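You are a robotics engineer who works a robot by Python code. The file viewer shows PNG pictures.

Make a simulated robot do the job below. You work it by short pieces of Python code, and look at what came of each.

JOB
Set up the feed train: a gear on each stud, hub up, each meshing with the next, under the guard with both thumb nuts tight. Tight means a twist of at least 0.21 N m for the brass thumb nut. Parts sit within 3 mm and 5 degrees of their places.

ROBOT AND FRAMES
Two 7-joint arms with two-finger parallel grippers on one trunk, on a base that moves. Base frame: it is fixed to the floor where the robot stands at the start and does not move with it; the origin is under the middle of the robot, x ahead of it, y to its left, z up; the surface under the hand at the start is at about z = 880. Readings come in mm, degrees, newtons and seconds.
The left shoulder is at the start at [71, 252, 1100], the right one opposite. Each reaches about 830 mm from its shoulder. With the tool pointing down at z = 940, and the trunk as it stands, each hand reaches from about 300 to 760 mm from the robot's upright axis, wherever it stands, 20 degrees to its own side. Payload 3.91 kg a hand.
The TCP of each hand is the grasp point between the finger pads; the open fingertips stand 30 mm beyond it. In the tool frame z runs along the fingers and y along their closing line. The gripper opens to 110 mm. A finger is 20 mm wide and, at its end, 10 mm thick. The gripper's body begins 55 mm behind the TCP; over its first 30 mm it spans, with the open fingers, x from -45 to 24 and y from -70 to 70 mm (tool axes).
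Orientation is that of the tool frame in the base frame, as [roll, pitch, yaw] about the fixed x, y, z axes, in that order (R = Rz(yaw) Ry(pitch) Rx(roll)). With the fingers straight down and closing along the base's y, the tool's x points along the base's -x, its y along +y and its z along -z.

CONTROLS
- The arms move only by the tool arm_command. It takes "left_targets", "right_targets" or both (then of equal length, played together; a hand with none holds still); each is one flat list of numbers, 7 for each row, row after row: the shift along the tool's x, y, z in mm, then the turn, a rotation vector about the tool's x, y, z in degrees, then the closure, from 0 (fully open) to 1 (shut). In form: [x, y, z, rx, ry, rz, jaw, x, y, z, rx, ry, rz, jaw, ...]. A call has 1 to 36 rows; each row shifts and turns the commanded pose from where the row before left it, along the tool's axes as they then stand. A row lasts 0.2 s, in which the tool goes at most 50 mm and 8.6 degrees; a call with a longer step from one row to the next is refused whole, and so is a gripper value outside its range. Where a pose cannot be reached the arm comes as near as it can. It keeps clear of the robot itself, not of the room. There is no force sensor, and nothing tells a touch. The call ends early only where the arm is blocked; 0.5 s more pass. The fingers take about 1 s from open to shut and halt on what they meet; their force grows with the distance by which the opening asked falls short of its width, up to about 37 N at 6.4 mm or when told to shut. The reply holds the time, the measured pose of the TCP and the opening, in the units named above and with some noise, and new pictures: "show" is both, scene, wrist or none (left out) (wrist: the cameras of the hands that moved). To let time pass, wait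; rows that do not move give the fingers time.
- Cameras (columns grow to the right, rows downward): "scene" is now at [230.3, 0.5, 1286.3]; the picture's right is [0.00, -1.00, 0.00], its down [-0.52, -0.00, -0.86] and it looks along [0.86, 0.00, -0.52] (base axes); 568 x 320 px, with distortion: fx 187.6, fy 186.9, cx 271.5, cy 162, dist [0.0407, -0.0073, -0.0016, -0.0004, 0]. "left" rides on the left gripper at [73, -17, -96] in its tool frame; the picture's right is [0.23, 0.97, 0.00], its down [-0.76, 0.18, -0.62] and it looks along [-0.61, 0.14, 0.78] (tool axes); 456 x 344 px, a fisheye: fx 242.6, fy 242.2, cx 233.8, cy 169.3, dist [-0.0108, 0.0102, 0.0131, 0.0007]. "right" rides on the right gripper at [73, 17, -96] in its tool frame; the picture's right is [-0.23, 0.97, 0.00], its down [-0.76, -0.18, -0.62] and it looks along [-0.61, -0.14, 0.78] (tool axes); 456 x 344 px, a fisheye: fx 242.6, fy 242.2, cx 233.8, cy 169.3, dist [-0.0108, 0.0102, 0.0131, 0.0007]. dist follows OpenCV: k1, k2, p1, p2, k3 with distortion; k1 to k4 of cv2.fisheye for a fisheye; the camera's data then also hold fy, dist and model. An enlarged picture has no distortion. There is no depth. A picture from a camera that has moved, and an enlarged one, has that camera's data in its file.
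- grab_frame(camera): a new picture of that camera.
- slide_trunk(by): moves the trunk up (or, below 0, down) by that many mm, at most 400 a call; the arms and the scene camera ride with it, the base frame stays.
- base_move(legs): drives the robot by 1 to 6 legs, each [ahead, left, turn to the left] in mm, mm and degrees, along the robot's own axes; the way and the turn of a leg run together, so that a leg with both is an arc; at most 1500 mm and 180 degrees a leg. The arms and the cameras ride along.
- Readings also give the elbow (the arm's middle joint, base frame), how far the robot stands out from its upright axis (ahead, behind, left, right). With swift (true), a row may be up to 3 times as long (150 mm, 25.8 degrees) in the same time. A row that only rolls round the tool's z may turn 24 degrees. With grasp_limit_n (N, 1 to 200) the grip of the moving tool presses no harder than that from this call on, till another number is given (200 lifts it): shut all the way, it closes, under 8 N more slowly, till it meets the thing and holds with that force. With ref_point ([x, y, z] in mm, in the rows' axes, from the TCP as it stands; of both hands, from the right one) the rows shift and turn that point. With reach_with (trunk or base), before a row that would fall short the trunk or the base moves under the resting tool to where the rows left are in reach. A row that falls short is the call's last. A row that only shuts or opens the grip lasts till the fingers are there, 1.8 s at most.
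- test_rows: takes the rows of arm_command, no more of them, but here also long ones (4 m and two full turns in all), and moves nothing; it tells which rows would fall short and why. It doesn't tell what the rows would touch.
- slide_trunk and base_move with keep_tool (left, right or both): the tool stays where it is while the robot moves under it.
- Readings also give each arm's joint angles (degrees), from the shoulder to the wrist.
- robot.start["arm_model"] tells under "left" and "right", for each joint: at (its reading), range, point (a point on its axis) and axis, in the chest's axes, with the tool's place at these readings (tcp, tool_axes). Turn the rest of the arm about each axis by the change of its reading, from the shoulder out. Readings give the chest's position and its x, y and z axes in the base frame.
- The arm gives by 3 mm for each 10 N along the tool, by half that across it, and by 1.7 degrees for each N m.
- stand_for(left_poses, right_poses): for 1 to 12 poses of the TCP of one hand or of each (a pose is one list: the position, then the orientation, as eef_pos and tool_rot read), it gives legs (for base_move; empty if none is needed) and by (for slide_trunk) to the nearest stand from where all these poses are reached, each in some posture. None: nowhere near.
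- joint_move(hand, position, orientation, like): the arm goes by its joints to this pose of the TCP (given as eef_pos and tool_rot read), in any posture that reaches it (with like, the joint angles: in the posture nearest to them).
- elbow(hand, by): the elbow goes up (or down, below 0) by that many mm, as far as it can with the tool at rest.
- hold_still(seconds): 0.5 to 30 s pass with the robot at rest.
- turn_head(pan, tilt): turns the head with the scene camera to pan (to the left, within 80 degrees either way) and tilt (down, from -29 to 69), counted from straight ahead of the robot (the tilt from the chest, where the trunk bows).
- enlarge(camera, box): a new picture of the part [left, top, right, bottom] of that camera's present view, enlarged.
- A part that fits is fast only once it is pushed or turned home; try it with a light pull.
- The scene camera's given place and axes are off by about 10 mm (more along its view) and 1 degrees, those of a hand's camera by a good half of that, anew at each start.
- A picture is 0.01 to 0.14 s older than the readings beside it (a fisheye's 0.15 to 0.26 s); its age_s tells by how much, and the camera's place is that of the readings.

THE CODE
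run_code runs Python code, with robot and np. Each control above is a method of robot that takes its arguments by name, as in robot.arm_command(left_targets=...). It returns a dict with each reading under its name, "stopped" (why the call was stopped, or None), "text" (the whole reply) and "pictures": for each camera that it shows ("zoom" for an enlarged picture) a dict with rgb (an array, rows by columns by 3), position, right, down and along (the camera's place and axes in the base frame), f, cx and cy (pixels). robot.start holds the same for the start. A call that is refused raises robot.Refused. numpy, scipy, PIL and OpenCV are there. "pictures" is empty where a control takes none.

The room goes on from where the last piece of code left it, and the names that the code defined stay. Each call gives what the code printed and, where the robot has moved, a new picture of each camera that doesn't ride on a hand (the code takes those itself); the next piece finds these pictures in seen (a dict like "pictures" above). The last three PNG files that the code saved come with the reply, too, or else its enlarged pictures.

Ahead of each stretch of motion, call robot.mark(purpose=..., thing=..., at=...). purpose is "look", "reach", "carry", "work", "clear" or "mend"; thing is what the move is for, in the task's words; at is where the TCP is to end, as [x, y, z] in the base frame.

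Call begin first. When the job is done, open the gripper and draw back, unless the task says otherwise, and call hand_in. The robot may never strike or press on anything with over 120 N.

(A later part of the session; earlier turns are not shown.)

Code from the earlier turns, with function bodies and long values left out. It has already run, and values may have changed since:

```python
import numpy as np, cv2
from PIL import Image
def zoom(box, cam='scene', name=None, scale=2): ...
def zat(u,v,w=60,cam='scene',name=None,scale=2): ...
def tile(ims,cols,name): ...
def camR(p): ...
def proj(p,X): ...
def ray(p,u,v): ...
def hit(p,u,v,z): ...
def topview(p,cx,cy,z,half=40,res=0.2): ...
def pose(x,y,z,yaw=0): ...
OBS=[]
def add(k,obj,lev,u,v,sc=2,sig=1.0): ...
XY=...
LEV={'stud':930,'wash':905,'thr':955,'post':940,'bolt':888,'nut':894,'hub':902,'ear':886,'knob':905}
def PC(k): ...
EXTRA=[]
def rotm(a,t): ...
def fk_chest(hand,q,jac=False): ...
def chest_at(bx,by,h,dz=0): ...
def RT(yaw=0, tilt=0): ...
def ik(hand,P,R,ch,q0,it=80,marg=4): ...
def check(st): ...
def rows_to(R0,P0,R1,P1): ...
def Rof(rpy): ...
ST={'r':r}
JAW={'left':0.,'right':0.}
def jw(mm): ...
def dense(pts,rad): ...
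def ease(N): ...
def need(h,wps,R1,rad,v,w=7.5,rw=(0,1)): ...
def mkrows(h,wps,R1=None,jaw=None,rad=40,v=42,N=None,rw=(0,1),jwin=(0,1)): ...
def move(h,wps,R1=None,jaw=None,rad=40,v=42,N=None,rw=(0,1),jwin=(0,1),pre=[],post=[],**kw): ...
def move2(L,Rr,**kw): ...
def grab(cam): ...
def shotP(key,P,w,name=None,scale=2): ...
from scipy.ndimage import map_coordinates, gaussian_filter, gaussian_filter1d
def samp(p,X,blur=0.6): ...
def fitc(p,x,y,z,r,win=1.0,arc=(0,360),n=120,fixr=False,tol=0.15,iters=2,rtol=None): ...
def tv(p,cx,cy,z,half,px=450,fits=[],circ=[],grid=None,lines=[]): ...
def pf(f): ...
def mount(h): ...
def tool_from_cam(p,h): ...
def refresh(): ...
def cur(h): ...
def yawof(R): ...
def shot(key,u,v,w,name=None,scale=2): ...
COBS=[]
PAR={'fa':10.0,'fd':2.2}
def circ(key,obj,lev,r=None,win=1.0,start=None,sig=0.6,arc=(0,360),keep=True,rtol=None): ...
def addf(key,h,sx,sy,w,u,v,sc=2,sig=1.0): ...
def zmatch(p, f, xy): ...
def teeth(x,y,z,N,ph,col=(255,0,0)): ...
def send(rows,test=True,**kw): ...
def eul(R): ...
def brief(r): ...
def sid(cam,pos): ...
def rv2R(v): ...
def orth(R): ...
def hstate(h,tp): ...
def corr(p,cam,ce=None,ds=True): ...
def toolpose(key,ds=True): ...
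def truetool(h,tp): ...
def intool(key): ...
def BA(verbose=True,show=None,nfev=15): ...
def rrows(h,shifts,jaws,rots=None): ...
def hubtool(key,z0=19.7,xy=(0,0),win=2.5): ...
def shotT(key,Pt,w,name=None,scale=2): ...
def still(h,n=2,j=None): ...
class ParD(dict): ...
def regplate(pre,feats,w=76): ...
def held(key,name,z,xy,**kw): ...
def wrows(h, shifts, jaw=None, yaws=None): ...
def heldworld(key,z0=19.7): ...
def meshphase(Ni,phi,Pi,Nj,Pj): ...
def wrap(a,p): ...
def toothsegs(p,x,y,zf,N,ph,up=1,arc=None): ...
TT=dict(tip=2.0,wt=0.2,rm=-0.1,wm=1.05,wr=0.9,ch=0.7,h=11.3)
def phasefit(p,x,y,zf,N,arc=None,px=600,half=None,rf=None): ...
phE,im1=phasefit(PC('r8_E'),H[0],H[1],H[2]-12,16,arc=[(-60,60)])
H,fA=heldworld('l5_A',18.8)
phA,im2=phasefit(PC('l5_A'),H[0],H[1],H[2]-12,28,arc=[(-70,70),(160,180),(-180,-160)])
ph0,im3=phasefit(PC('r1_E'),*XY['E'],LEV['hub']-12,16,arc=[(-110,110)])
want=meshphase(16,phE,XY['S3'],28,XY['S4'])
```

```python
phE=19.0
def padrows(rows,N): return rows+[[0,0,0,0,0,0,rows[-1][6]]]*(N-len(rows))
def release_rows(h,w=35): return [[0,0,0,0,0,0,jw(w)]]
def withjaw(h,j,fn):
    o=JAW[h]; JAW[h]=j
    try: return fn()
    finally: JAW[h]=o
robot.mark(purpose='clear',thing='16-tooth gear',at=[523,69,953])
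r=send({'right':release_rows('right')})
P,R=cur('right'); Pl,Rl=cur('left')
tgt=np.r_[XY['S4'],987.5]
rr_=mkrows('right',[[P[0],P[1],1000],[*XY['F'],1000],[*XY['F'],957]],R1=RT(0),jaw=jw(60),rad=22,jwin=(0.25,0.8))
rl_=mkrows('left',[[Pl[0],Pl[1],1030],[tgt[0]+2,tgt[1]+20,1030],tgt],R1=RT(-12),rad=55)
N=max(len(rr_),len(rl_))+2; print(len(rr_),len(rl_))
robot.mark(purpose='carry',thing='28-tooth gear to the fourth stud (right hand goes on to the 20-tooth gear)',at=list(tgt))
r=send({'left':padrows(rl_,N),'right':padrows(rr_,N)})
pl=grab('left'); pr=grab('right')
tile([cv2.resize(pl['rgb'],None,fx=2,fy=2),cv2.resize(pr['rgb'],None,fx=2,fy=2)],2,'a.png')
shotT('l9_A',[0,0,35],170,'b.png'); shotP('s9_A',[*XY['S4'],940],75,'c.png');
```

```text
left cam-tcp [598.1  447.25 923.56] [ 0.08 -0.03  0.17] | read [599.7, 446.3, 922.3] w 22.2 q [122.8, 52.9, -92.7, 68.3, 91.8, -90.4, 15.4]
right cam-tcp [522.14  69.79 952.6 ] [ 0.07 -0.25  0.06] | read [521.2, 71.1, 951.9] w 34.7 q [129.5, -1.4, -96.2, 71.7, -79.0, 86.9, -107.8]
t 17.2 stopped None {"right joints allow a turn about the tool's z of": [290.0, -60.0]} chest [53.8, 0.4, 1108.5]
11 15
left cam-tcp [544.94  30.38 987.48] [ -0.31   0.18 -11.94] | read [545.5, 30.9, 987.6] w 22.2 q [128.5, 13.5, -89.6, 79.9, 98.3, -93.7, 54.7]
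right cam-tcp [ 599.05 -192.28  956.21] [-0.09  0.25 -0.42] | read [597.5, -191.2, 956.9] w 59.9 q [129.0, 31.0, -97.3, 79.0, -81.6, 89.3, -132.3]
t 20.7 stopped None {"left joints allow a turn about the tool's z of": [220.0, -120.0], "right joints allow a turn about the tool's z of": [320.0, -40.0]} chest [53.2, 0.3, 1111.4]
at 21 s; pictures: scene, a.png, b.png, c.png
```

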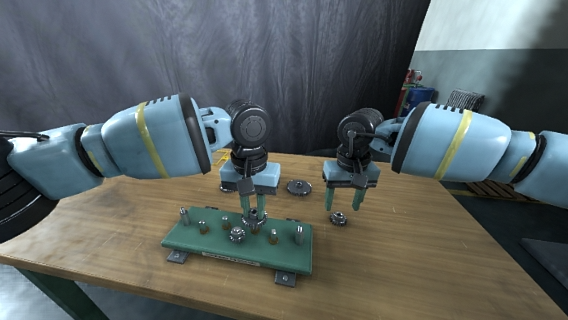

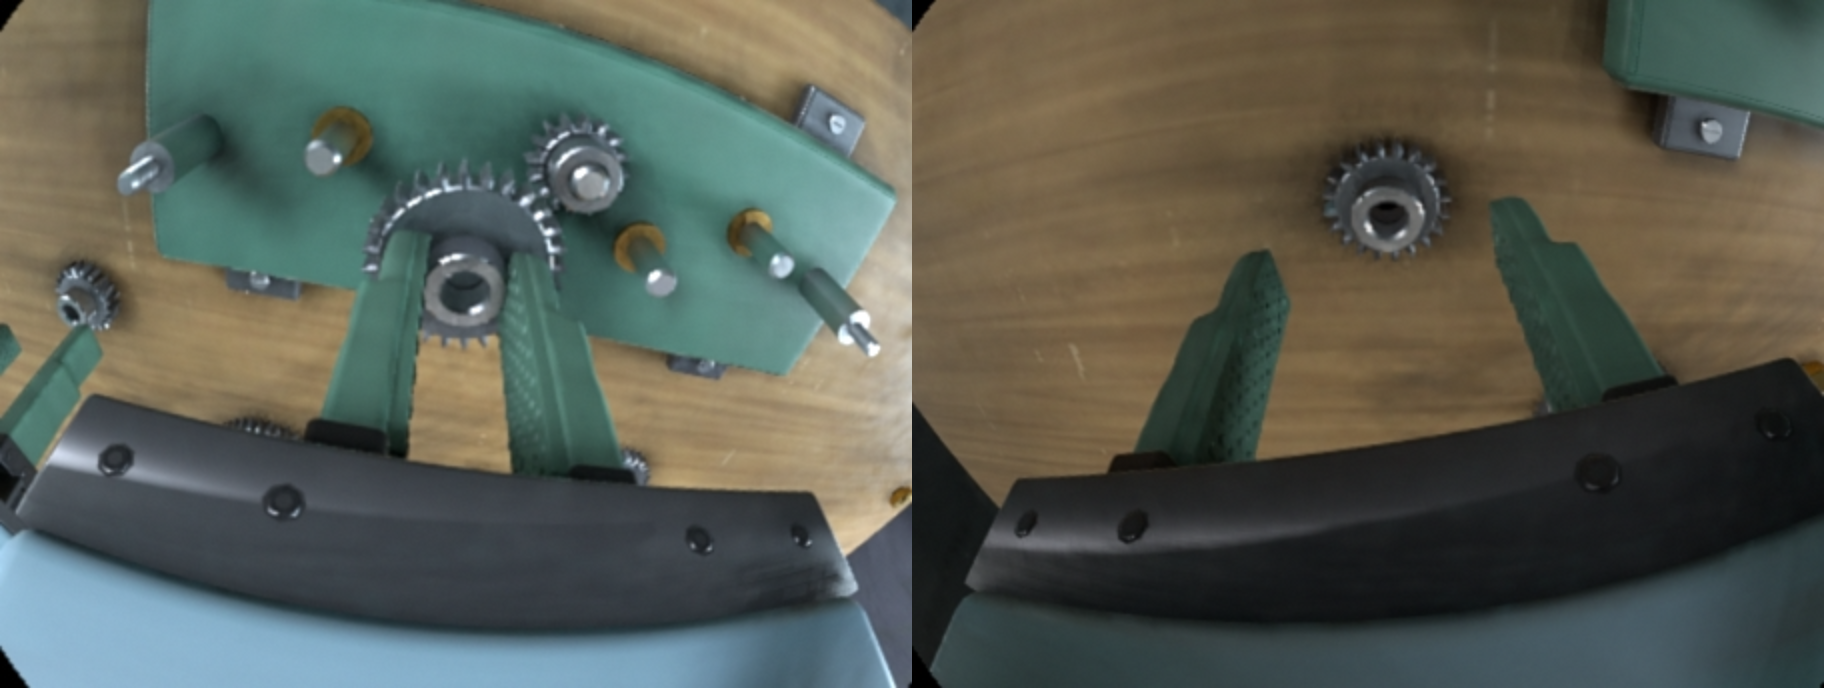

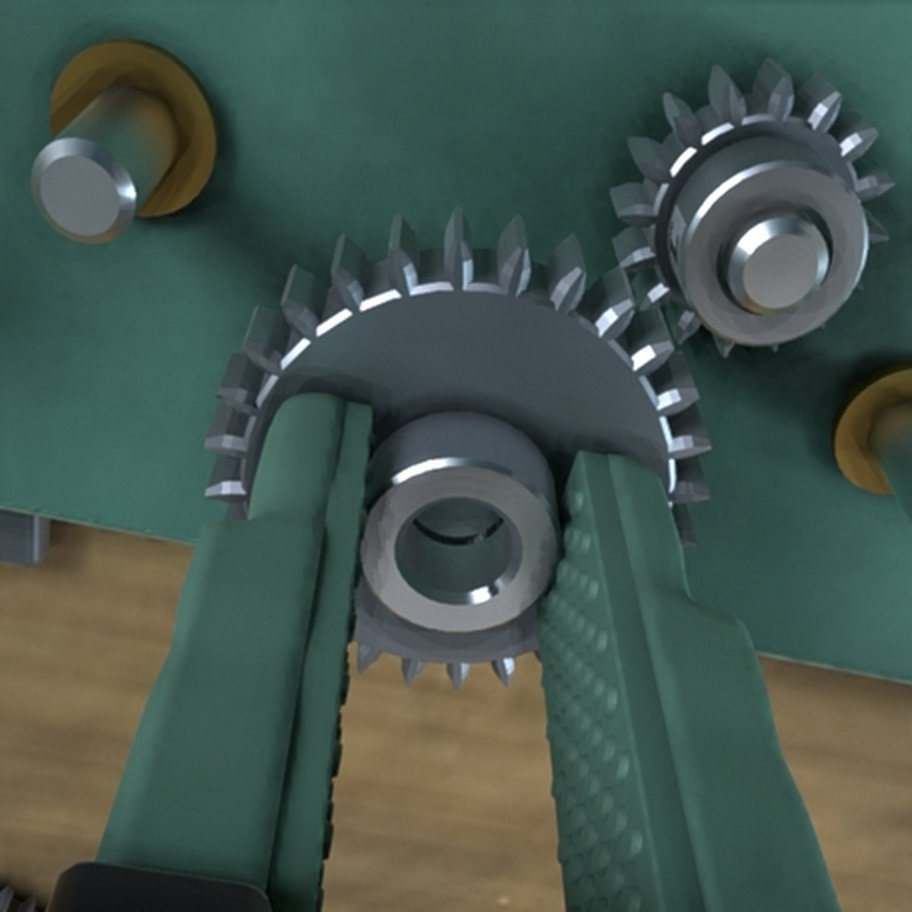

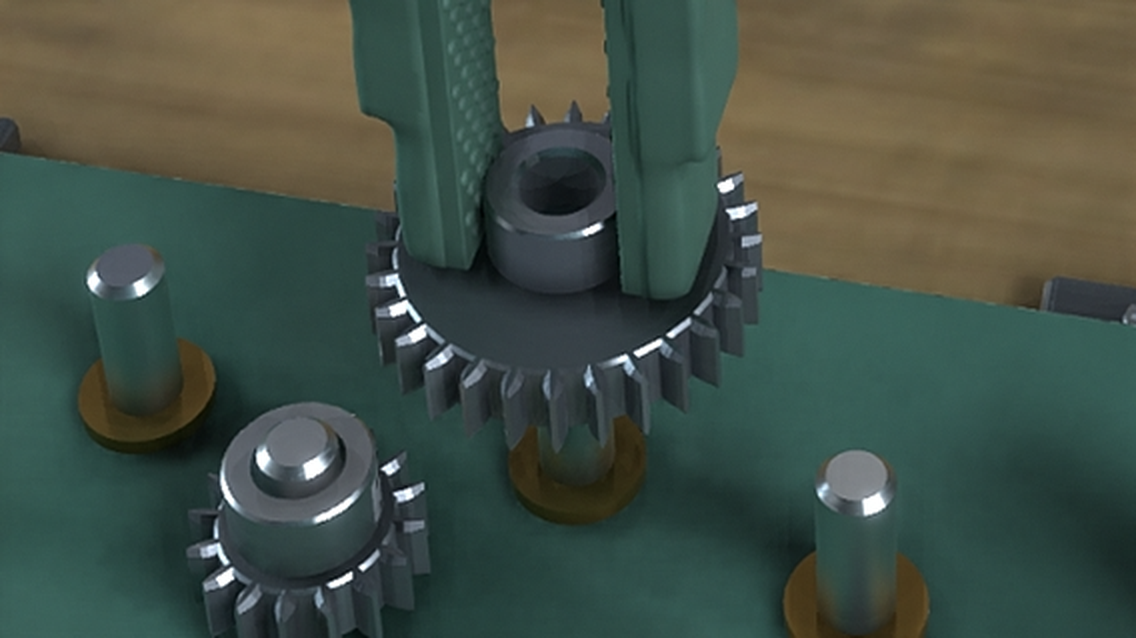

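```python
def circ2(key,obj,lev,win=3.0,**kw):
    # wide search first, then tight
    p=PC(key); z=LEV[lev]; r=PAR['r_'+lev]; best=None
    xs=np.arange(-win,win+.01,0.2); a=np.radians(np.arange(0,360,6)); g=np.log(p['rgb'].astype(float)+20)
    gx=np.stack([gaussian_filter(g[...,c],1.0,order=(0,1)) for c in range(3)],-1); gy=np.stack([gaussian_filter(g[...,c],1.0,order=(1,0)) for c in range(3)],-1)
    DX,DY=np.meshgrid(xs,xs); C=np.c_[DX.ravel(),DY.ravel()]+XY[obj]; dirs=np.c_[np.cos(a),np.sin(a)]
    X=np.dstack([C[:,None,0]+r*dirs[:,0],C[:,None,1]+r*dirs[:,1],np.full((len(C),len(a)),z)]); U=proj(p,X)
    T=np.roll(U[len(C)//2],-1,0)-np.roll(U[len(C)//2],1,0); n=np.c_[-T[:,1],T[:,0]]; n/=np.linalg.norm(n,axis=1)[:,None]
    v=0
    for c in range(3): v=v+(map_coordinates(gx[...,c],[U[...,1],U[...,0]],order=1)*n[:,0]+map_coordinates(gy[...,c],[U[...,1],U[...,0]],order=1)*n[:,1])**2
    sc=np.minimum(np.sqrt(v),0.08)**0.5; c=C[np.argmax(sc.sum(1))]
    return circ(key,obj,lev,start=proj(p,[*c,z]),win=0.5,rtol=0.3,**kw)
def regplate(pre,feats,w=76):
    F=[]
    for o,levs in feats.items():
        key='%s_%s'%(pre,o); shotP(key,[*XY[o],np.mean([LEV[l] for l in levs])],w)
        for l in levs:
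            try: F.append(circ2(key,o,l))
            except Exception as e: print(key,l,'fail',e)
    return F
F=regplate('l9',{'S1':['stud','wash'],'S2':['stud','wash'],'S3':['stud'],'S5':['stud','wash'],'PL':['thr'],'PR':['post','thr']})
for o in('S2','S3','S5'): F.append(circ2('s9_A',o,'stud'))
for o in('S2','S4'): F.append(circ2('s9_A',o,'wash'))
shotT('l9_A2',[0,0,28],130)
H,f=heldworld('l9_A2',18.8)
F.append(held('l9_A2','A9',H[2],H[:2],win=0.6)); F.append(circ2('s9_A','A9','A9'))
XY['A9f']=H[:2].copy(); LEV['A9f']=H[2]-12; PAR['r_A9f']=PAR['r_face28']
EXTRA.append(lambda D,L,P:[(P['r_A9f']-P['r_face28'])/0.005,(L['A9']-L['A9f']-12)/0.1])
F.append(circ2('l9_A2','A9f','A9f'))
shotP('r9_F',[*XY['F'],897],90); F.append(circ2('r9_F','F','hub'))
tile([f['im'] for f in F],7,'a.png')
BA(show=['S1','S2','S3','S4','S5','PL','PR','A9','A9f','F'])
P,R=toolpose('l9_A'); print(P,eul(R),'hub in tool',R.T@(np.r_[XY['A9'],LEV['A9']]-P),'offset to stud',XY['S4']-XY['A9'],XY['S4']-XY['A9f'])
P,R=toolpose('r9_F'); print(P,eul(R),'F in tool',R.T@(np.r_[XY['F'],LEV['hub']]-P))
phA,im1=phasefit(PC('l9_A2'),*XY['A9'],LEV['A9']-12,28,arc=[(-70,70),(160,180),(-180,-160)])
phE,im2=phasefit(PC('l9_S3'),*XY['S3'],LEV['wash']+12,16,arc=[(-100,100)])
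phE2,im3=phasefit(PC('s9_A'),*XY['S3'],LEV['wash']+12,16,arc=[(-100,100)])
tile([im1,im2,im3],3,'b.png')
print('turn',wrap(meshphase(16,phE,XY['S3'],28,XY['S4'])-phA,360/28))
```

```text
l9_S1 S1 stud x 547.57 y 152.39 r 4.57 frac 0.94 d [-0.2  -0.45]
l9_S1 S1 wash x 547.68 y 152.37 r 11.06 frac 0.80 d [-0.1  -0.47]
l9_S2 S2 stud x 559.15 y 101.60 r 4.51 frac 0.91 d [-0.21 -0.44]
l9_S2 S2 wash x 559.27 y 101.57 r 11.06 frac 0.85 d [-0.08 -0.46]
l9_S3 S3 stud x 523.78 y 68.86 r 4.49 frac 0.95 d [-0.32 -0.45]
l9_S5 S5 stud x 516.57 y -14.16 r 4.50 frac 1.00 d [-0.34 -0.37]
l9_S5 S5 wash x 516.72 y -14.17 r 11.04 frac 0.77 d [-0.19 -0.38]
l9_PL PL thr x 570.62 y 202.64 r 3.11 frac 0.96 d [-0.12 -0.39]
l9_PR PR post x 511.33 y -71.33 r 9.02 frac 0.92 d [-0.34 -0.45]
l9_PR PR thr x 511.27 y -71.31 r 2.97 frac 0.96 d [-0.39 -0.43]
s9_A S2 stud x 559.53 y 101.91 r 4.47 frac 0.84 d [ 0.18 -0.12]
s9_A S3 stud x 524.20 y 69.18 r 4.47 frac 0.93 d [ 0.1  -0.13]
s9_A S5 stud x 517.06 y -13.82 r 4.54 frac 0.93 d [ 0.15 -0.03]
s9_A S2 wash x 559.55 y 101.98 r 11.12 frac 0.78 d [ 0.19 -0.06]
s9_A S4 wash x 542.61 y 30.03 r 10.95 frac 0.78 d [-2.01 -0.34]
l9_A2 hub in tool x 0.13 y -0.04 r 7.08 frac 0.97 by radius [ 0.13 -0.05 18.79]
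l9_A2 A9 A9 x 544.73 y 30.27 r 7.08 frac 0.98 d [-0. -0.]
s9_A A9 A9 x 545.75 y 30.00 r 6.84 frac 0.81 d [ 1.03 -0.27]
l9_A2 A9f A9f x 544.34 y 30.19 r 25.65 frac 0.68 d [-0.38 -0.09]
r9_F F hub x 599.28 y -190.95 r 7.17 frac 0.98 d [0.98 0.14]
it 4 rms 0.64 0.59 0.76 big [(('s1_rf', 'E', 'hub'), array([2.7, 0.2])), (('s9_A', 'S4', 'wash'), array([-0.1, -7.6])), (('s9_A', 'A9', 'A9'), array([-2.1,  1.1]))] [] [(('s1_A', 'left', 1, 1), array([-2.7, -0.3]))] [ 0.5  0.   0.  -0.7  0.   0.8  0.  -0.1 -0.   0. ]
S1 [547.69 152.79]±0.5; S2 [559.3  101.98]±0.5; S3 [524.    69.24]±0.4; S4 [544.45  30.32]±0.5; S5 [516.89 -13.81]±0.4; PL [570.69 203.03]±0.5; PR [511.69 -70.97]±0.4; F [ 598.33 -191.03]±0.5; A9 [544.66  30.49]±0.5; A9f [544.22  30.53]±0.5
stud 937.81±0.7; wash 909.64±0.7; thr 959.93±0.7; post 943.87±0.7; bolt 890.75±1.1; nut 895.02±4.0; hub 903.60±0.7; ear 886.00±3.0; knob 905.00±5.0; face28 891.52±0.7; E6 967.04±0.9; A9 969.42±0.8; A9f 957.42±0.8
fa 9.66; fd 0.92; r_hub 7.08; r_stud 4.50; r_wash 11.06; r_post 9.02; r_thr 3.02; r_nut 14.30; r_bolt 5.00; r_ear 14.00; r_knob 10.00; fz 30.00; r_face28 25.54; r_E6 7.08; r_A9 7.07; r_A9f 25.54
scene [10.45  6.24  6.47  1.22  0.41  0.68] [1.07 1.18 0.92 0.13 0.11 0.08]
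left [-0.27 -0.66  7.2   0.11  0.48  0.18] [0.29 0.45 0.65 0.12 0.1  0.09]
right [-1.11  4.02 12.42  0.28 -0.1   0.2 ] [0.26 0.45 0.63 0.13 0.1  0.1 ]
state offs rms [0.53 0.23 0.62 0.04 0.04 0.03]
[545.23  30.71 987.49] [ -0.29   0.21 -11.91] hub in tool [ 0.45 -0.24 18.08] offset to stud [-0.22 -0.17] [ 0.23 -0.21]
[ 598.47 -192.42  955.65] [-0.09  0.28 -0.42] F in tool [-0.11  1.47 52.05]
N 28 phase 0.78 contrast 1.31 14
N 16 phase 19.37 contrast 1.47 9
N 16 phase 18.79 contrast 1.09 9
turn -0.4330125760241561
at 21 s; pictures: a.png, b.png
```

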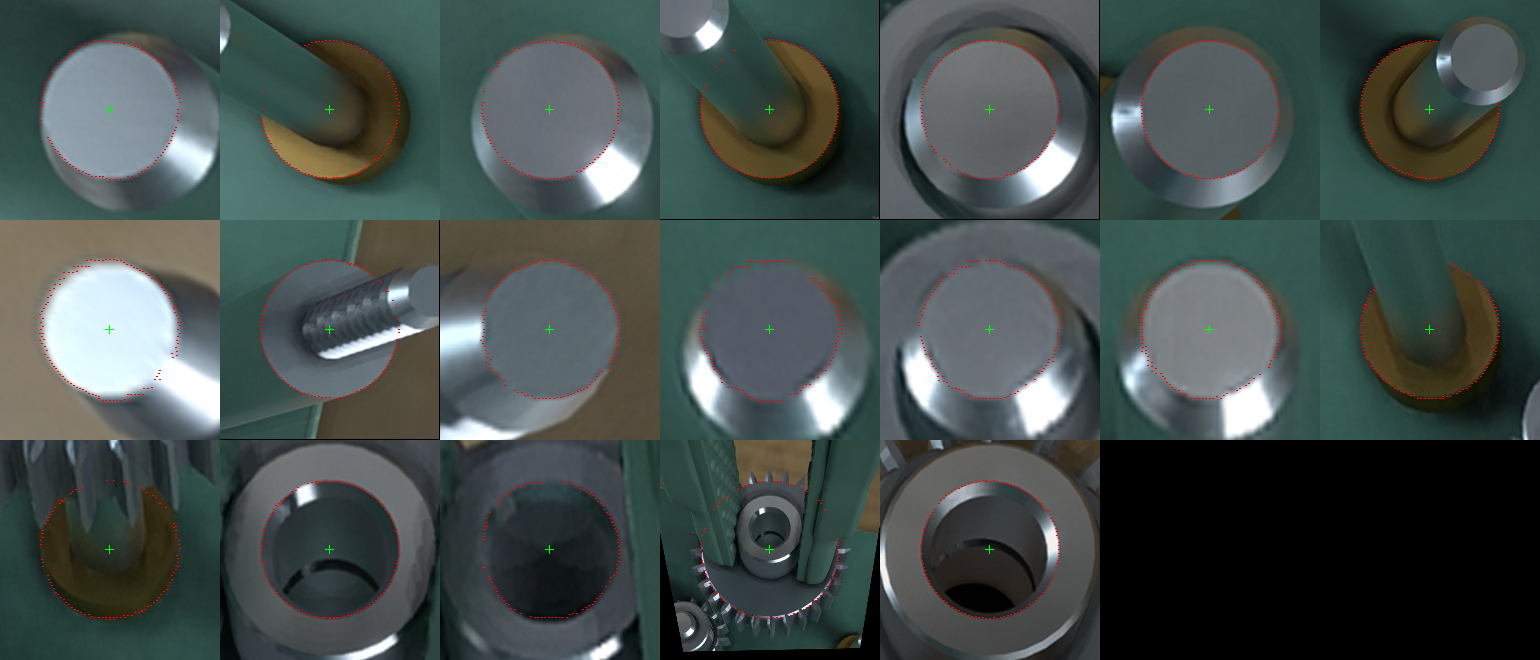

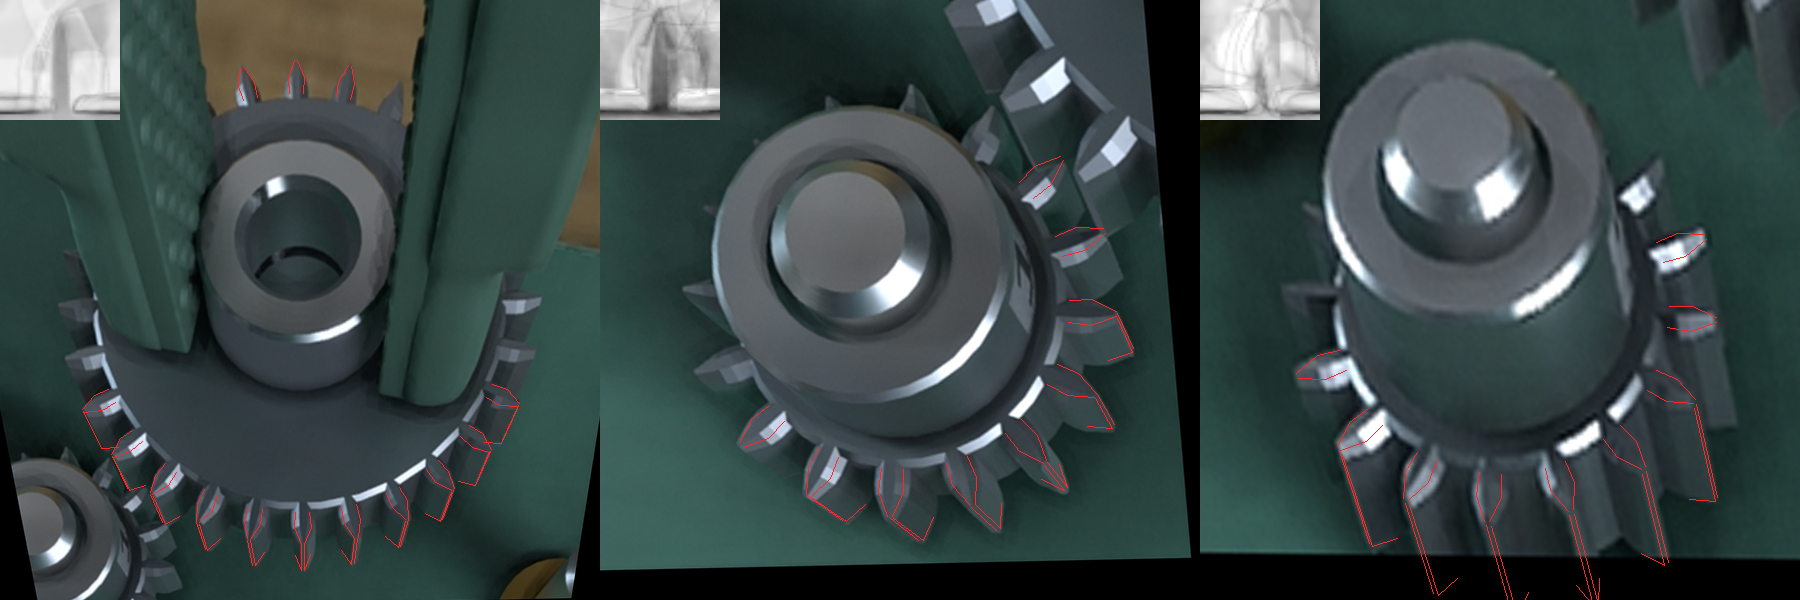

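```python
def drop(key,obj,lev):
    OBS[:]=[o for o in OBS if o[:3]!=(key,obj,lev)]; COBS[:]=[o for o in COBS if o[:3]!=(key,obj,lev)]
drop('s9_A','S4','wash'); drop('s9_A','A9','A9'); BA(verbose=False)
off=XY['S4']-(XY['A9']+XY['A9f'])/2; print(off, LEV['A9'])
robot.mark(purpose='carry',thing='28-tooth gear onto the fourth stud (right hand reaches the 20-tooth gear)',at=[*XY['S4'],952])
z0=cur('left')[0][2]
r=send({'left':wrows('left',[[off[0],off[1],-2],[0,0,-4.5],[0,0,-3.5],[0,0,-3],[0,0,-3],[0,0,0],[0,0,0]],yaws=[-0.4,0,0,0,0,0,0]),
        'right':rrows('right',[[-0.1,1.0,5],[0,0.47,9],[0,0,9],[0,0,6.5],[0,0,3],[0,0,0],[0,0,0]],[58,56,52,48,44,44,44])})
print('dz',cur('left')[0][2]-z0)
shotT('l10_A',[0,0,35],170,'a.png'); hubtool('l10_A',18.8); shotT('r10_F',[0,0,28],130,'b.png'); hubtool('r10_F');
```

```text
[ 0.02 -0.28] 969.1300604787523
left cam-tcp [543.6   30.78 971.18] [ -0.22   0.04 -12.47] | read [544.9, 30.9, 971.2] w 22.2 q [127.5, 13.8, -91.2, 80.8, 97.6, -91.8, 54.5]
right cam-tcp [ 598.14 -190.86  922.27] [-0.15  0.21 -0.33] | read [597.2, -191.1, 924.0] w 44.0 q [125.8, 30.9, -98.3, 79.4, -83.7, 86.3, -131.9]
t 22.2 stopped None {"left joints allow a turn about the tool's z of": [220.0, -120.0], "right joints allow a turn about the tool's z of": [310.0, -40.0]} chest [53.7, -0.3, 1111.6]
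dz -16.301198603925627
l10_A hub in tool x 0.09 y -0.04 r 7.03 frac 0.73 by radius [-0.52  0.1  19.76]
r10_F hub in tool x -1.15 y 0.05 r 7.19 frac 0.97 by radius [-0.27  0.24 18.2 ]
at 22 s; pictures: scene, a.png, b.png
```

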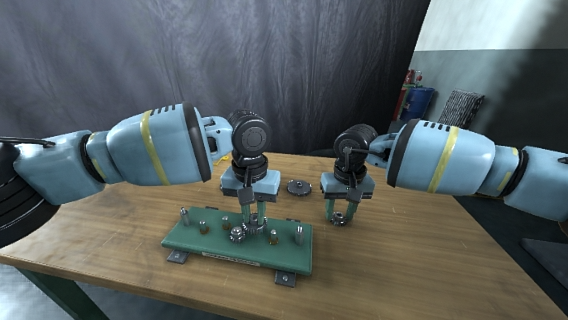

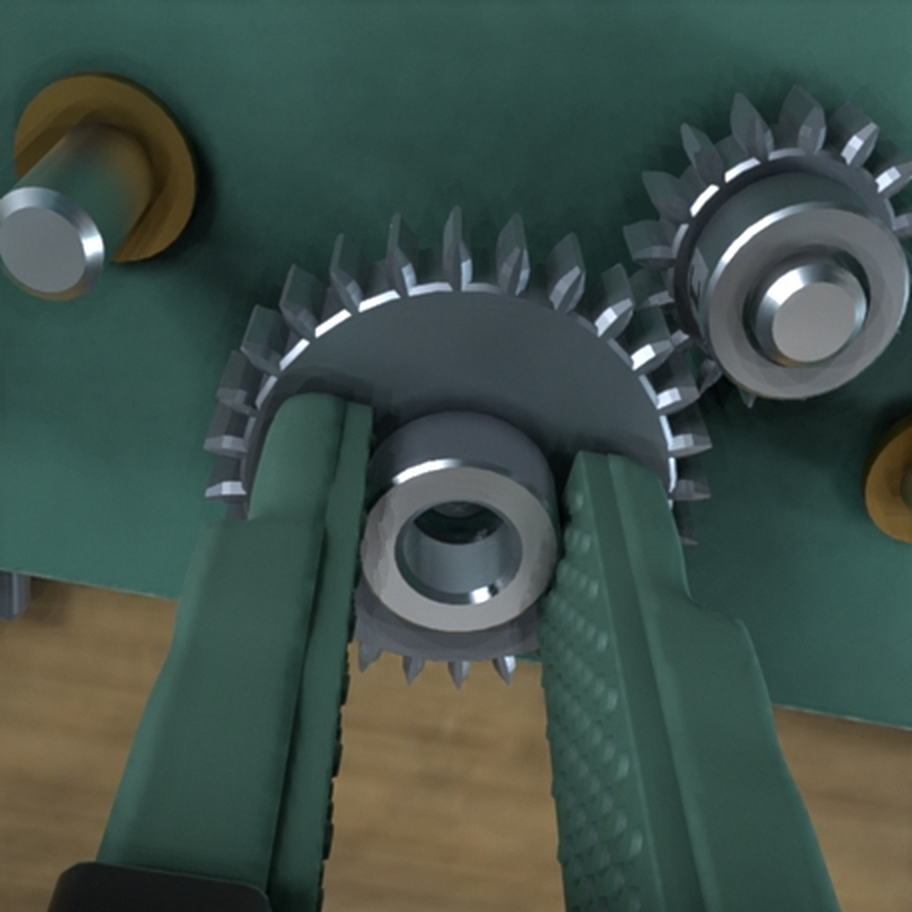

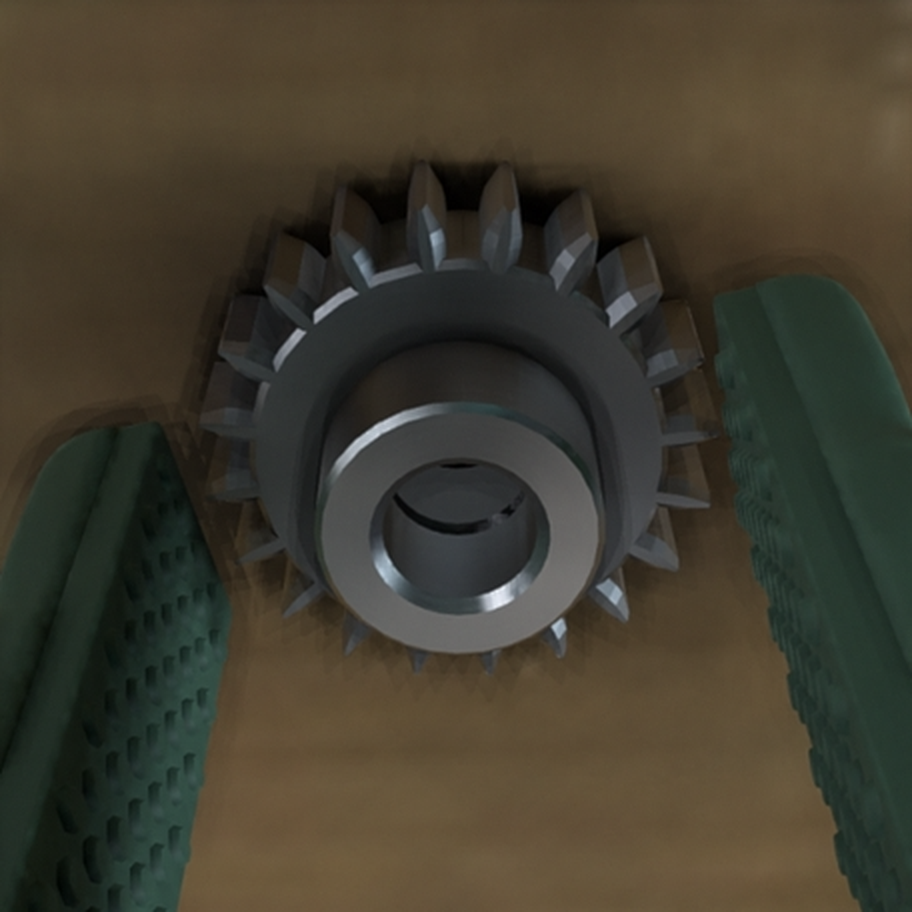

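```python
z0=cur('left')[0][2]
r=send({'left':wrows('left',[[0,0,-4],[0,0,-4],[0,0,-4],[0,0,-4],[0,0,-3],[0,0,-1.5],[0,0,0],[0,0,0]]),
        'right':rrows('right',[[-0.5,0,-1.0],[0,0,0],[0,0,0],[0,0,0],[0,0,0],[0,0,0],[0,0,0],[0,0,0]],[44,38,30,18,0,0,0,0])})
print('dz',cur('left')[0][2]-z0)
shotT('l11_A',[0,0,30],170,'a.png'); f=hubtool('l11_A',18.8); shotT('r11_F',[0,0,28],130,'b.png'); hubtool('r11_F')
def protr(key,f,z0):
    q=intool(key); g=fitc(q,f['x'],f['y'],z0-4,4.5,win=2.0,rtol=0.3); z,r_,e=zmatch(q,g,[f['x'],f['y']]); print('stud proud by %.2f'%(z0-z),r_,e)
protr('l11_A',f,18.8); shotP('s11_A',[535,50,925],75,'c.png');
```

```text
left cam-tcp [542.47  31.1  952.31] [ -0.3   -0.08 -12.48] | read [544.6, 30.6, 953.5] w 22.2 q [125.7, 14.0, -91.8, 81.5, 95.9, -90.3, 54.9]
right cam-tcp [ 598.77 -190.99  923.98] [-0.07  0.19 -0.37] | read [597.2, -190.6, 924.0] w 21.7 q [125.9, 30.9, -98.2, 79.4, -83.7, 86.3, -131.9]
t 23.9 stopped None {"left joints allow a turn about the tool's z of": [220.0, -120.0], "right joints allow a turn about the tool's z of": [310.0, -40.0]} chest [53.4, -0.2, 1111.7]
dz -18.872541559985507
l11_A hub in tool x 0.01 y -0.07 r 7.04 frac 0.81 by radius [-0.48  0.05 19.57]
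r11_F hub in tool x 0.19 y 0.09 r 7.12 frac 0.99 by radius [ 0.5   0.16 19.15]
stud proud by 3.56 4.613716344941755 0.01471060926411702
at 24 s; pictures: scene, a.png, b.png, c.png
```

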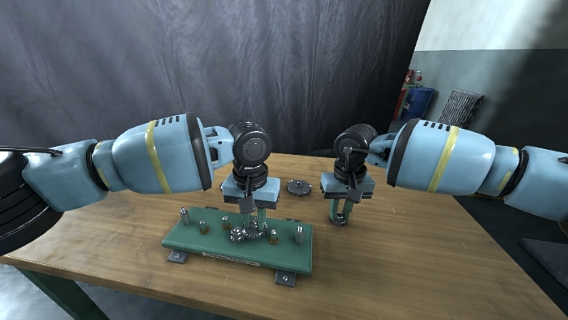

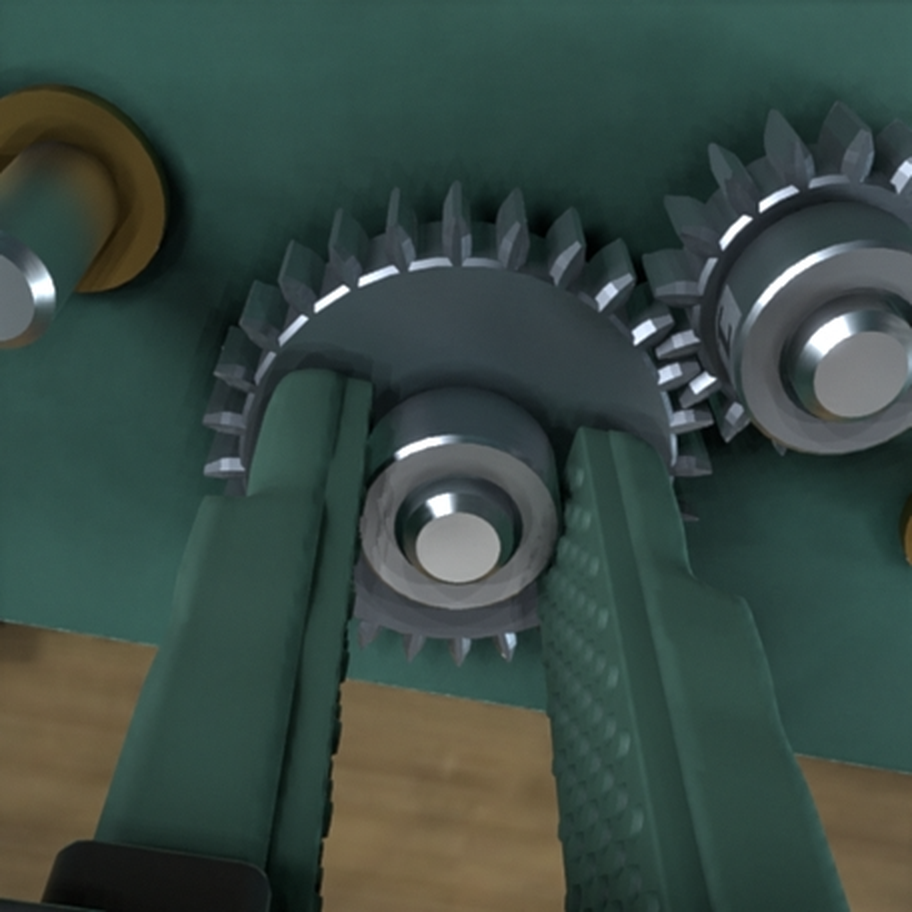

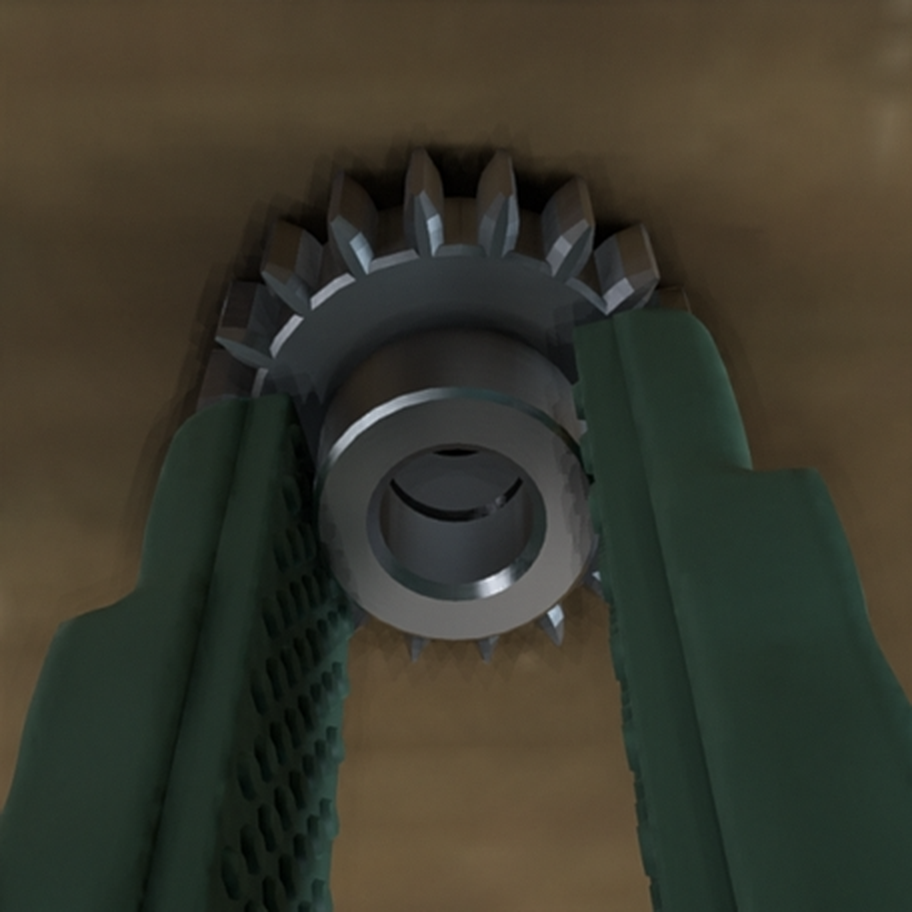

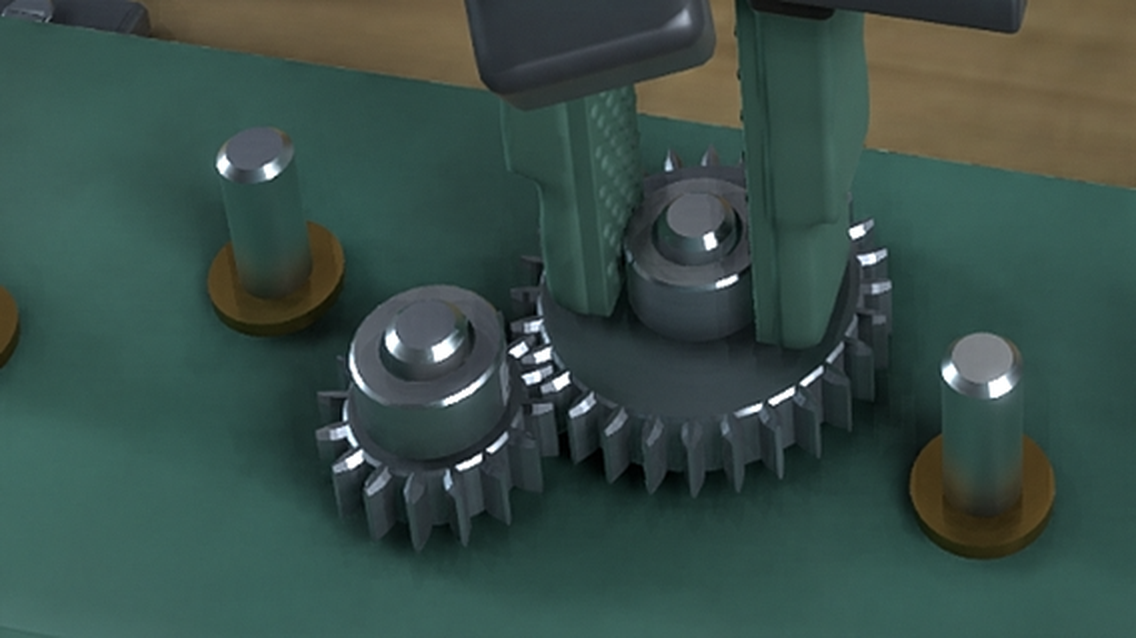

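```python
robot.mark(purpose='clear',thing='28-tooth gear',at=[500,170,1025])
r=send({'left':release_rows('left')})
Pl,Rl=cur('left'); P,R=cur('right')
r=move2(dict(wps=[[Pl[0],Pl[1],1025],[500,170,1025]],R1=RT(0),jaw=jw(60),rad=35,jwin=(0.3,1),rw=(0.25,1)),dict(wps=[[P[0],P[1],1025]],R1=RT(0)))
robot.mark(purpose='look',thing='room between the base and the table',at=[500,170,1025])
r=robot.turn_head(pan=0,tilt=66); ST['r']=r; refresh()
print(r['text'])
p1=r['pictures']['scene']; print({a:b for a,b in p1.items() if a!='rgb'})
Image.fromarray(cv2.resize(p1['rgb'],None,fx=2,fy=2,interpolation=cv2.INTER_CUBIC)).save('a.png')
```

```text
left cam-tcp [543.7   30.09 953.9 ] [ -0.22  -0.2  -12.4 ] | read [546.4, 29.6, 952.3] w 35.3 q [125.7, 14.0, -91.8, 81.3, 95.8, -90.3, 54.8]
right cam-tcp [ 599.18 -191.08  923.99] [-0.07  0.18 -0.37] | read [597.5, -190.7, 924.0] w 21.7 q [125.9, 30.9, -98.2, 79.4, -83.7, 86.3, -131.9]
t 24.5 stopped None {"left joints allow a turn about the tool's z of": [220.0, -120.0]} chest [53.8, -0.3, 1111.6]
left cam-tcp [ 501.01  171.42 1023.74] [0.12 0.39 0.09] | read [502.4, 170.2, 1021.4] w 59.4 q [133.8, 37.7, -89.2, 101.1, 103.0, -97.3, 64.3]
right cam-tcp [ 599.27 -189.81 1024.55] [-0.2   0.17  0.17] | read [597.6, -191.2, 1024.2] w 21.7 q [134.9, 29.3, -94.8, 75.3, -77.9, 96.1, -134.2]
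t 26.6 stopped None {"left joints allow a turn about the tool's z of": [230.0, -110.0], "right joints allow a turn about the tool's z of": [320.0, -30.0]} chest [54.3, 0.8, 1110.3]
time: 28.0
left_eef_pos: [502.4, 170.0, 1021.3]
left_tool_rot: [179.8, -0.4, 180.0]
left_width: 59.4
left_joint angles: [133.7, 37.6, -89.2, 101.1, 103.0, -97.3, 64.3]
left_elbow: [344.3, 430.7, 1167.6]
right_eef_pos: [597.6, -191.3, 1024.1]
right_tool_rot: [-179.8, -0.2, -179.8]
right_width: 21.7
right_joint angles: [134.9, 29.4, -94.8, 75.3, -77.9, 96.1, -134.2]
right_elbow: [365.6, -388.7, 1175.2]
trunk travel left (down, up): [-364.0, 150.0]
robot x, y, heading: [-0.6, 2.3, -0.2]
stands out: [651.0, 303.0, 496.0, 460.0]
chest position: [54.3, 0.8, 1110.3]
chest axes: [[0.8679, 0.0, -0.4968], [0.0, 1.0, 0.0], [0.4968, 0.0, 0.8679]]
head pan, tilt: [0.1, 66.0]
{'position': array([ 193.4,    0.1, 1233.1]), 'right': array([ 0., -1.,  0.]), 'down': array([-0.91, -0.  , -0.41]), 'along': array([ 0.41,  0.  , -0.91]), 'f': 187.6, 'cx': 271.5, 'cy': 162.0, 'fy': 186.9, 'dist': array([ 0.04, -0.01, -0.  , -0.  ,  0.  ]), 'model': 'radial', 'age_s': 0.027}
at 28 s; pictures: scene, a.png
```

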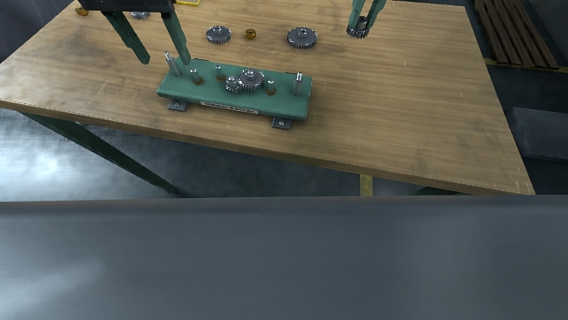

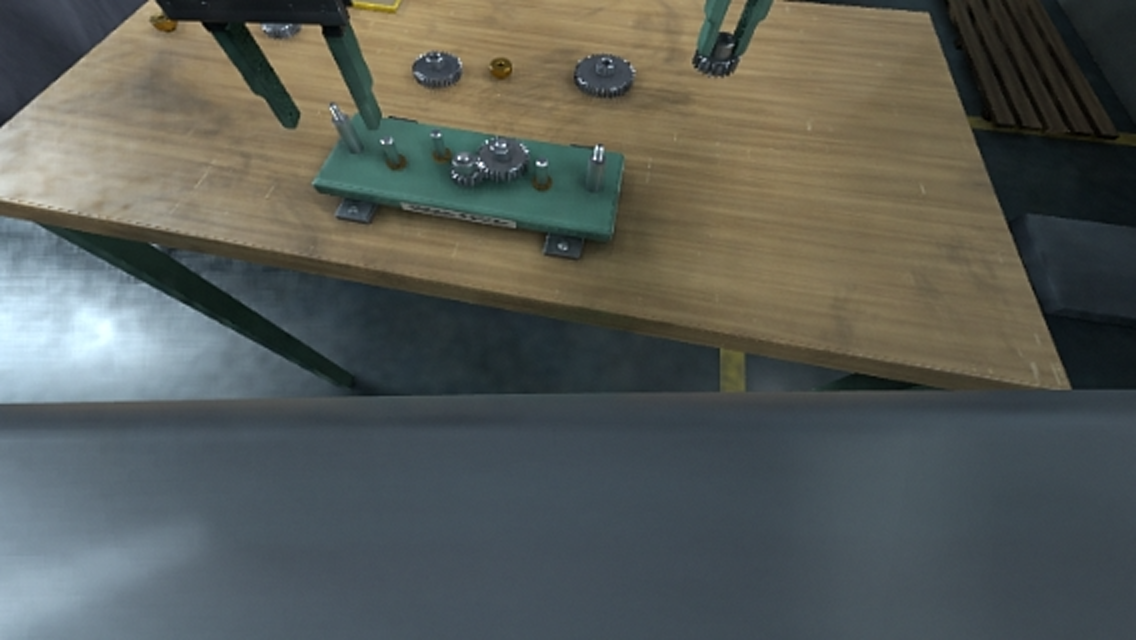

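```python
def testpath(h,poses):
    P,R=cur(h); rows=[]
    for P1,R1 in poses: rows+=rows_to(R,P,R1,P1)+[1.0]; P,R=np.array(P1,float),R1
    return robot.test_rows(**{h+'_targets':[float(x) for x in rows]})['text']
for z in (880,750):
  for nm,Rq in (('down',RT(0)),('back45',rotm([0,1,0],45)@RT(0)),('side',rotm([1,0,0],-60)@RT(0))):
    xs=list(range(350,-60,-25))
    print(z,nm,testpath('left',[([450,0,z],Rq)]+[([x,0,z],Rq) for x in xs]))
```

```text
880 down left hand would fall short: row 8, 9, 10, 11, 12, 13, 14, 15, 16, 17, 18 (row 8: the arm would meet the robot's body; short by 19.0 mm and 0.0 degrees; the last pose is in reach with the trunk moved by -300.0 mm; with reach_with the robot looks for a place from which the rows are in reach)
880 back45 left hand would fall short: row 11, 12, 13, 14, 15, 16, 17, 18 (row 11: the arm would meet the robot's body; short by 5.0 mm and 0.0 degrees; no clear posture reaches the last pose from here; it does with the base -200.0 mm ahead and 0.0 to the left; with reach_with the robot looks for a place from which the rows are in reach)
880 side left hand would fall short: row 6, 7, 8, 9, 10, 11, 12, 13, 14, 15, 16, 17, 18 (row 6: joint 4 at its end (1 is at the shoulder); short by 24.0 mm and 0.0 degrees; the last pose is in reach with the trunk moved by -350.0 mm; with reach_with the robot looks for a place from which the rows are in reach)
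750 down left hand would fall short: row 11, 12, 13, 14, 15, 16, 17, 18 (row 11: the arm would meet the robot's body; short by 18.0 mm and 0.0 degrees; no clear posture reaches the last pose from here; it does with the base -200.0 mm ahead and 0.0 to the left; with reach_with the robot looks for a place from which the rows are in reach)
750 back45 left hand would fall short: row 14, 15, 16, 17, 18 (row 14: the arm would meet the robot's body; short by 6.0 mm and 0.0 degrees; no clear posture reaches the last pose from here; it does with the base -100.0 mm ahead and 0.0 to the left and the trunk moved by 150.0; with reach_with the robot looks for a place from which the rows are in reach)
750 side left hand would fall short: row 12, 13, 14, 15, 16, 17, 18 (row 12: the arm would meet the robot's body; short by 20.0 mm and 0.0 degrees; no clear posture reaches the last pose from here; it does with the base -200.0 mm ahead and 0.0 to the left; with reach_with the robot looks for a place from which the rows are in reach)
at 28 s; pictures: scene
```

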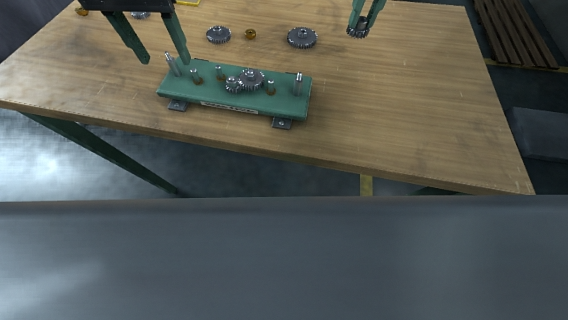

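```python
pc=corr(p1,'scene')
for nm,(u,v,z) in {'e1':(0,99,880),'e2':(270,148,880),'e3':(535,195,880),'legL':(178,193,0),'legLtop':(45,118,840)}.items(): print(nm,hit(pc,u,v,z).round(0))
e1,e3=hit(pc,0,99,880)[:2],hit(pc,535,195,880)[:2]; tdir=(e1-e3)/np.linalg.norm(e1-e3); tn=np.array([tdir[1],-tdir[0]]); print(tn,np.degrees(np.arctan2(tn[1],tn[0])),e1@tn)
XY['GC']=(XY['PL']+XY['PR'])/2
qs={'left':[128,30,-90,90,98,-93,54],'right':[129,20,-96,75,-80,89,-120]}
def evalst(st,tilt=0,verbose=False):
    ch=chest_at(*st); worst=0; hd=st[2]
    L=[('left','GK',925,-12,tilt),('left','GK',1000,-12,tilt),('left','GC',985,-12,tilt),('left','N1',915,hd,0),('left','N1',1000,hd,0),('left','B',922,hd,0),('left','C',922,hd,0),('left','S2',952,hd,0),('left','S5',952,hd,0),('left','PR',985,hd,0),('left','PL',985,hd,0),('right','N2',915,hd,0),('right','S1',952,hd,0),('right','PR',985,hd,0),('right','PL',985,hd,0)]
    out={}
    for h,o,z,yaw,t in L:
        q,e,el=ik(h,np.r_[XY[o],z],RT(yaw,t),ch,qs[h],it=40); out[(h,o,z)]=(round(q[3]),round(e))
        if verbose: print(h,o,q.round(0),round(e,1),el.round(0))
    return out
for st in [(250,80,-12),(230,130,-20),(220,150,-25),(200,180,-30),(250,180,-20),(260,220,-20)]:
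    o=evalst(st,0); print(st,'gap',round(e1@tn-np.array(st[:2])@tn),{k[0][0]+k[1]:v for k,v in o.items()})
```

```text
e1 [517. 598. 880.]
e2 [386. -10. 880.]
e3 [ 281. -486.  880.]
legL [546. 603.   0.]
legLtop [495. 534. 840.]
[ 0.98 -0.21] -12.291284976685708 377.47453758754426
(250, 80, -12) gap 150 {'lGK': (40, 0), 'lGC': (134, 0), 'lN1': (79, 0), 'lB': (93, 0), 'lC': (109, 0), 'lS2': (139, 0), 'lS5': (123, 0), 'lPR': (111, 0), 'lPL': (140, 29), 'rN2': (79, 0), 'rS1': (105, 0), 'rPR': (140, 0), 'rPL': (91, 3)}
(230, 130, -20) gap 180 {'lGK': (47, 0), 'lGC': (130, 0), 'lN1': (86, 0), 'lB': (97, 0), 'lC': (108, 0), 'lS2': (135, 0), 'lS5': (118, 0), 'lPR': (105, 0), 'lPL': (140, 24), 'rN2': (67, 0), 'rS1': (104, 0), 'rPR': (132, 0), 'rPL': (90, 1)}
(220, 150, -25) gap 194 {'lGK': (51, 0), 'lGC': (130, 0), 'lN1': (89, 0), 'lB': (99, 0), 'lC': (109, 0), 'lS2': (135, 0), 'lS5': (117, 0), 'lPR': (104, 0), 'lPL': (140, 26), 'rN2': (57, 0), 'rS1': (101, 0), 'rPR': (126, 0), 'rPL': (89, 10)}
(200, 180, -30) gap 220 {'lGK': (49, 0), 'lGC': (127, 0), 'lN1': (89, 0), 'lB': (98, 0), 'lC': (107, 0), 'lS2': (132, 0), 'lS5': (114, 0), 'lPR': (100, 0), 'lPL': (140, 17), 'rN2': (45, 8), 'rS1': (96, 0), 'rPR': (118, 0), 'rPL': (85, 19)}
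(250, 180, -20) gap 172 {'lGK': (55, 0), 'lGC': (123, 0), 'lN1': (96, 0), 'lB': (102, 0), 'lC': (106, 0), 'lS2': (129, 0), 'lS5': (109, 0), 'lPR': (94, 0), 'lPL': (140, 10), 'rN2': (79, 0), 'rS1': (115, 0), 'rPR': (137, 0), 'rPL': (102, 0)}
(260, 220, -20) gap 170 {'lGK': (57, 0), 'lGC': (115, 0), 'lN1': (101, 0), 'lB': (104, 0), 'lC': (101, 0), 'lS2': (122, 0), 'lS5': (100, 0), 'lPR': (84, 0), 'lPL': (138, 0), 'rN2': (84, 0), 'rS1': (121, 0), 'rPR': (139, 0), 'rPL': (110, 0)}
at 28 s; pictures: none, as the robot has not moved
```

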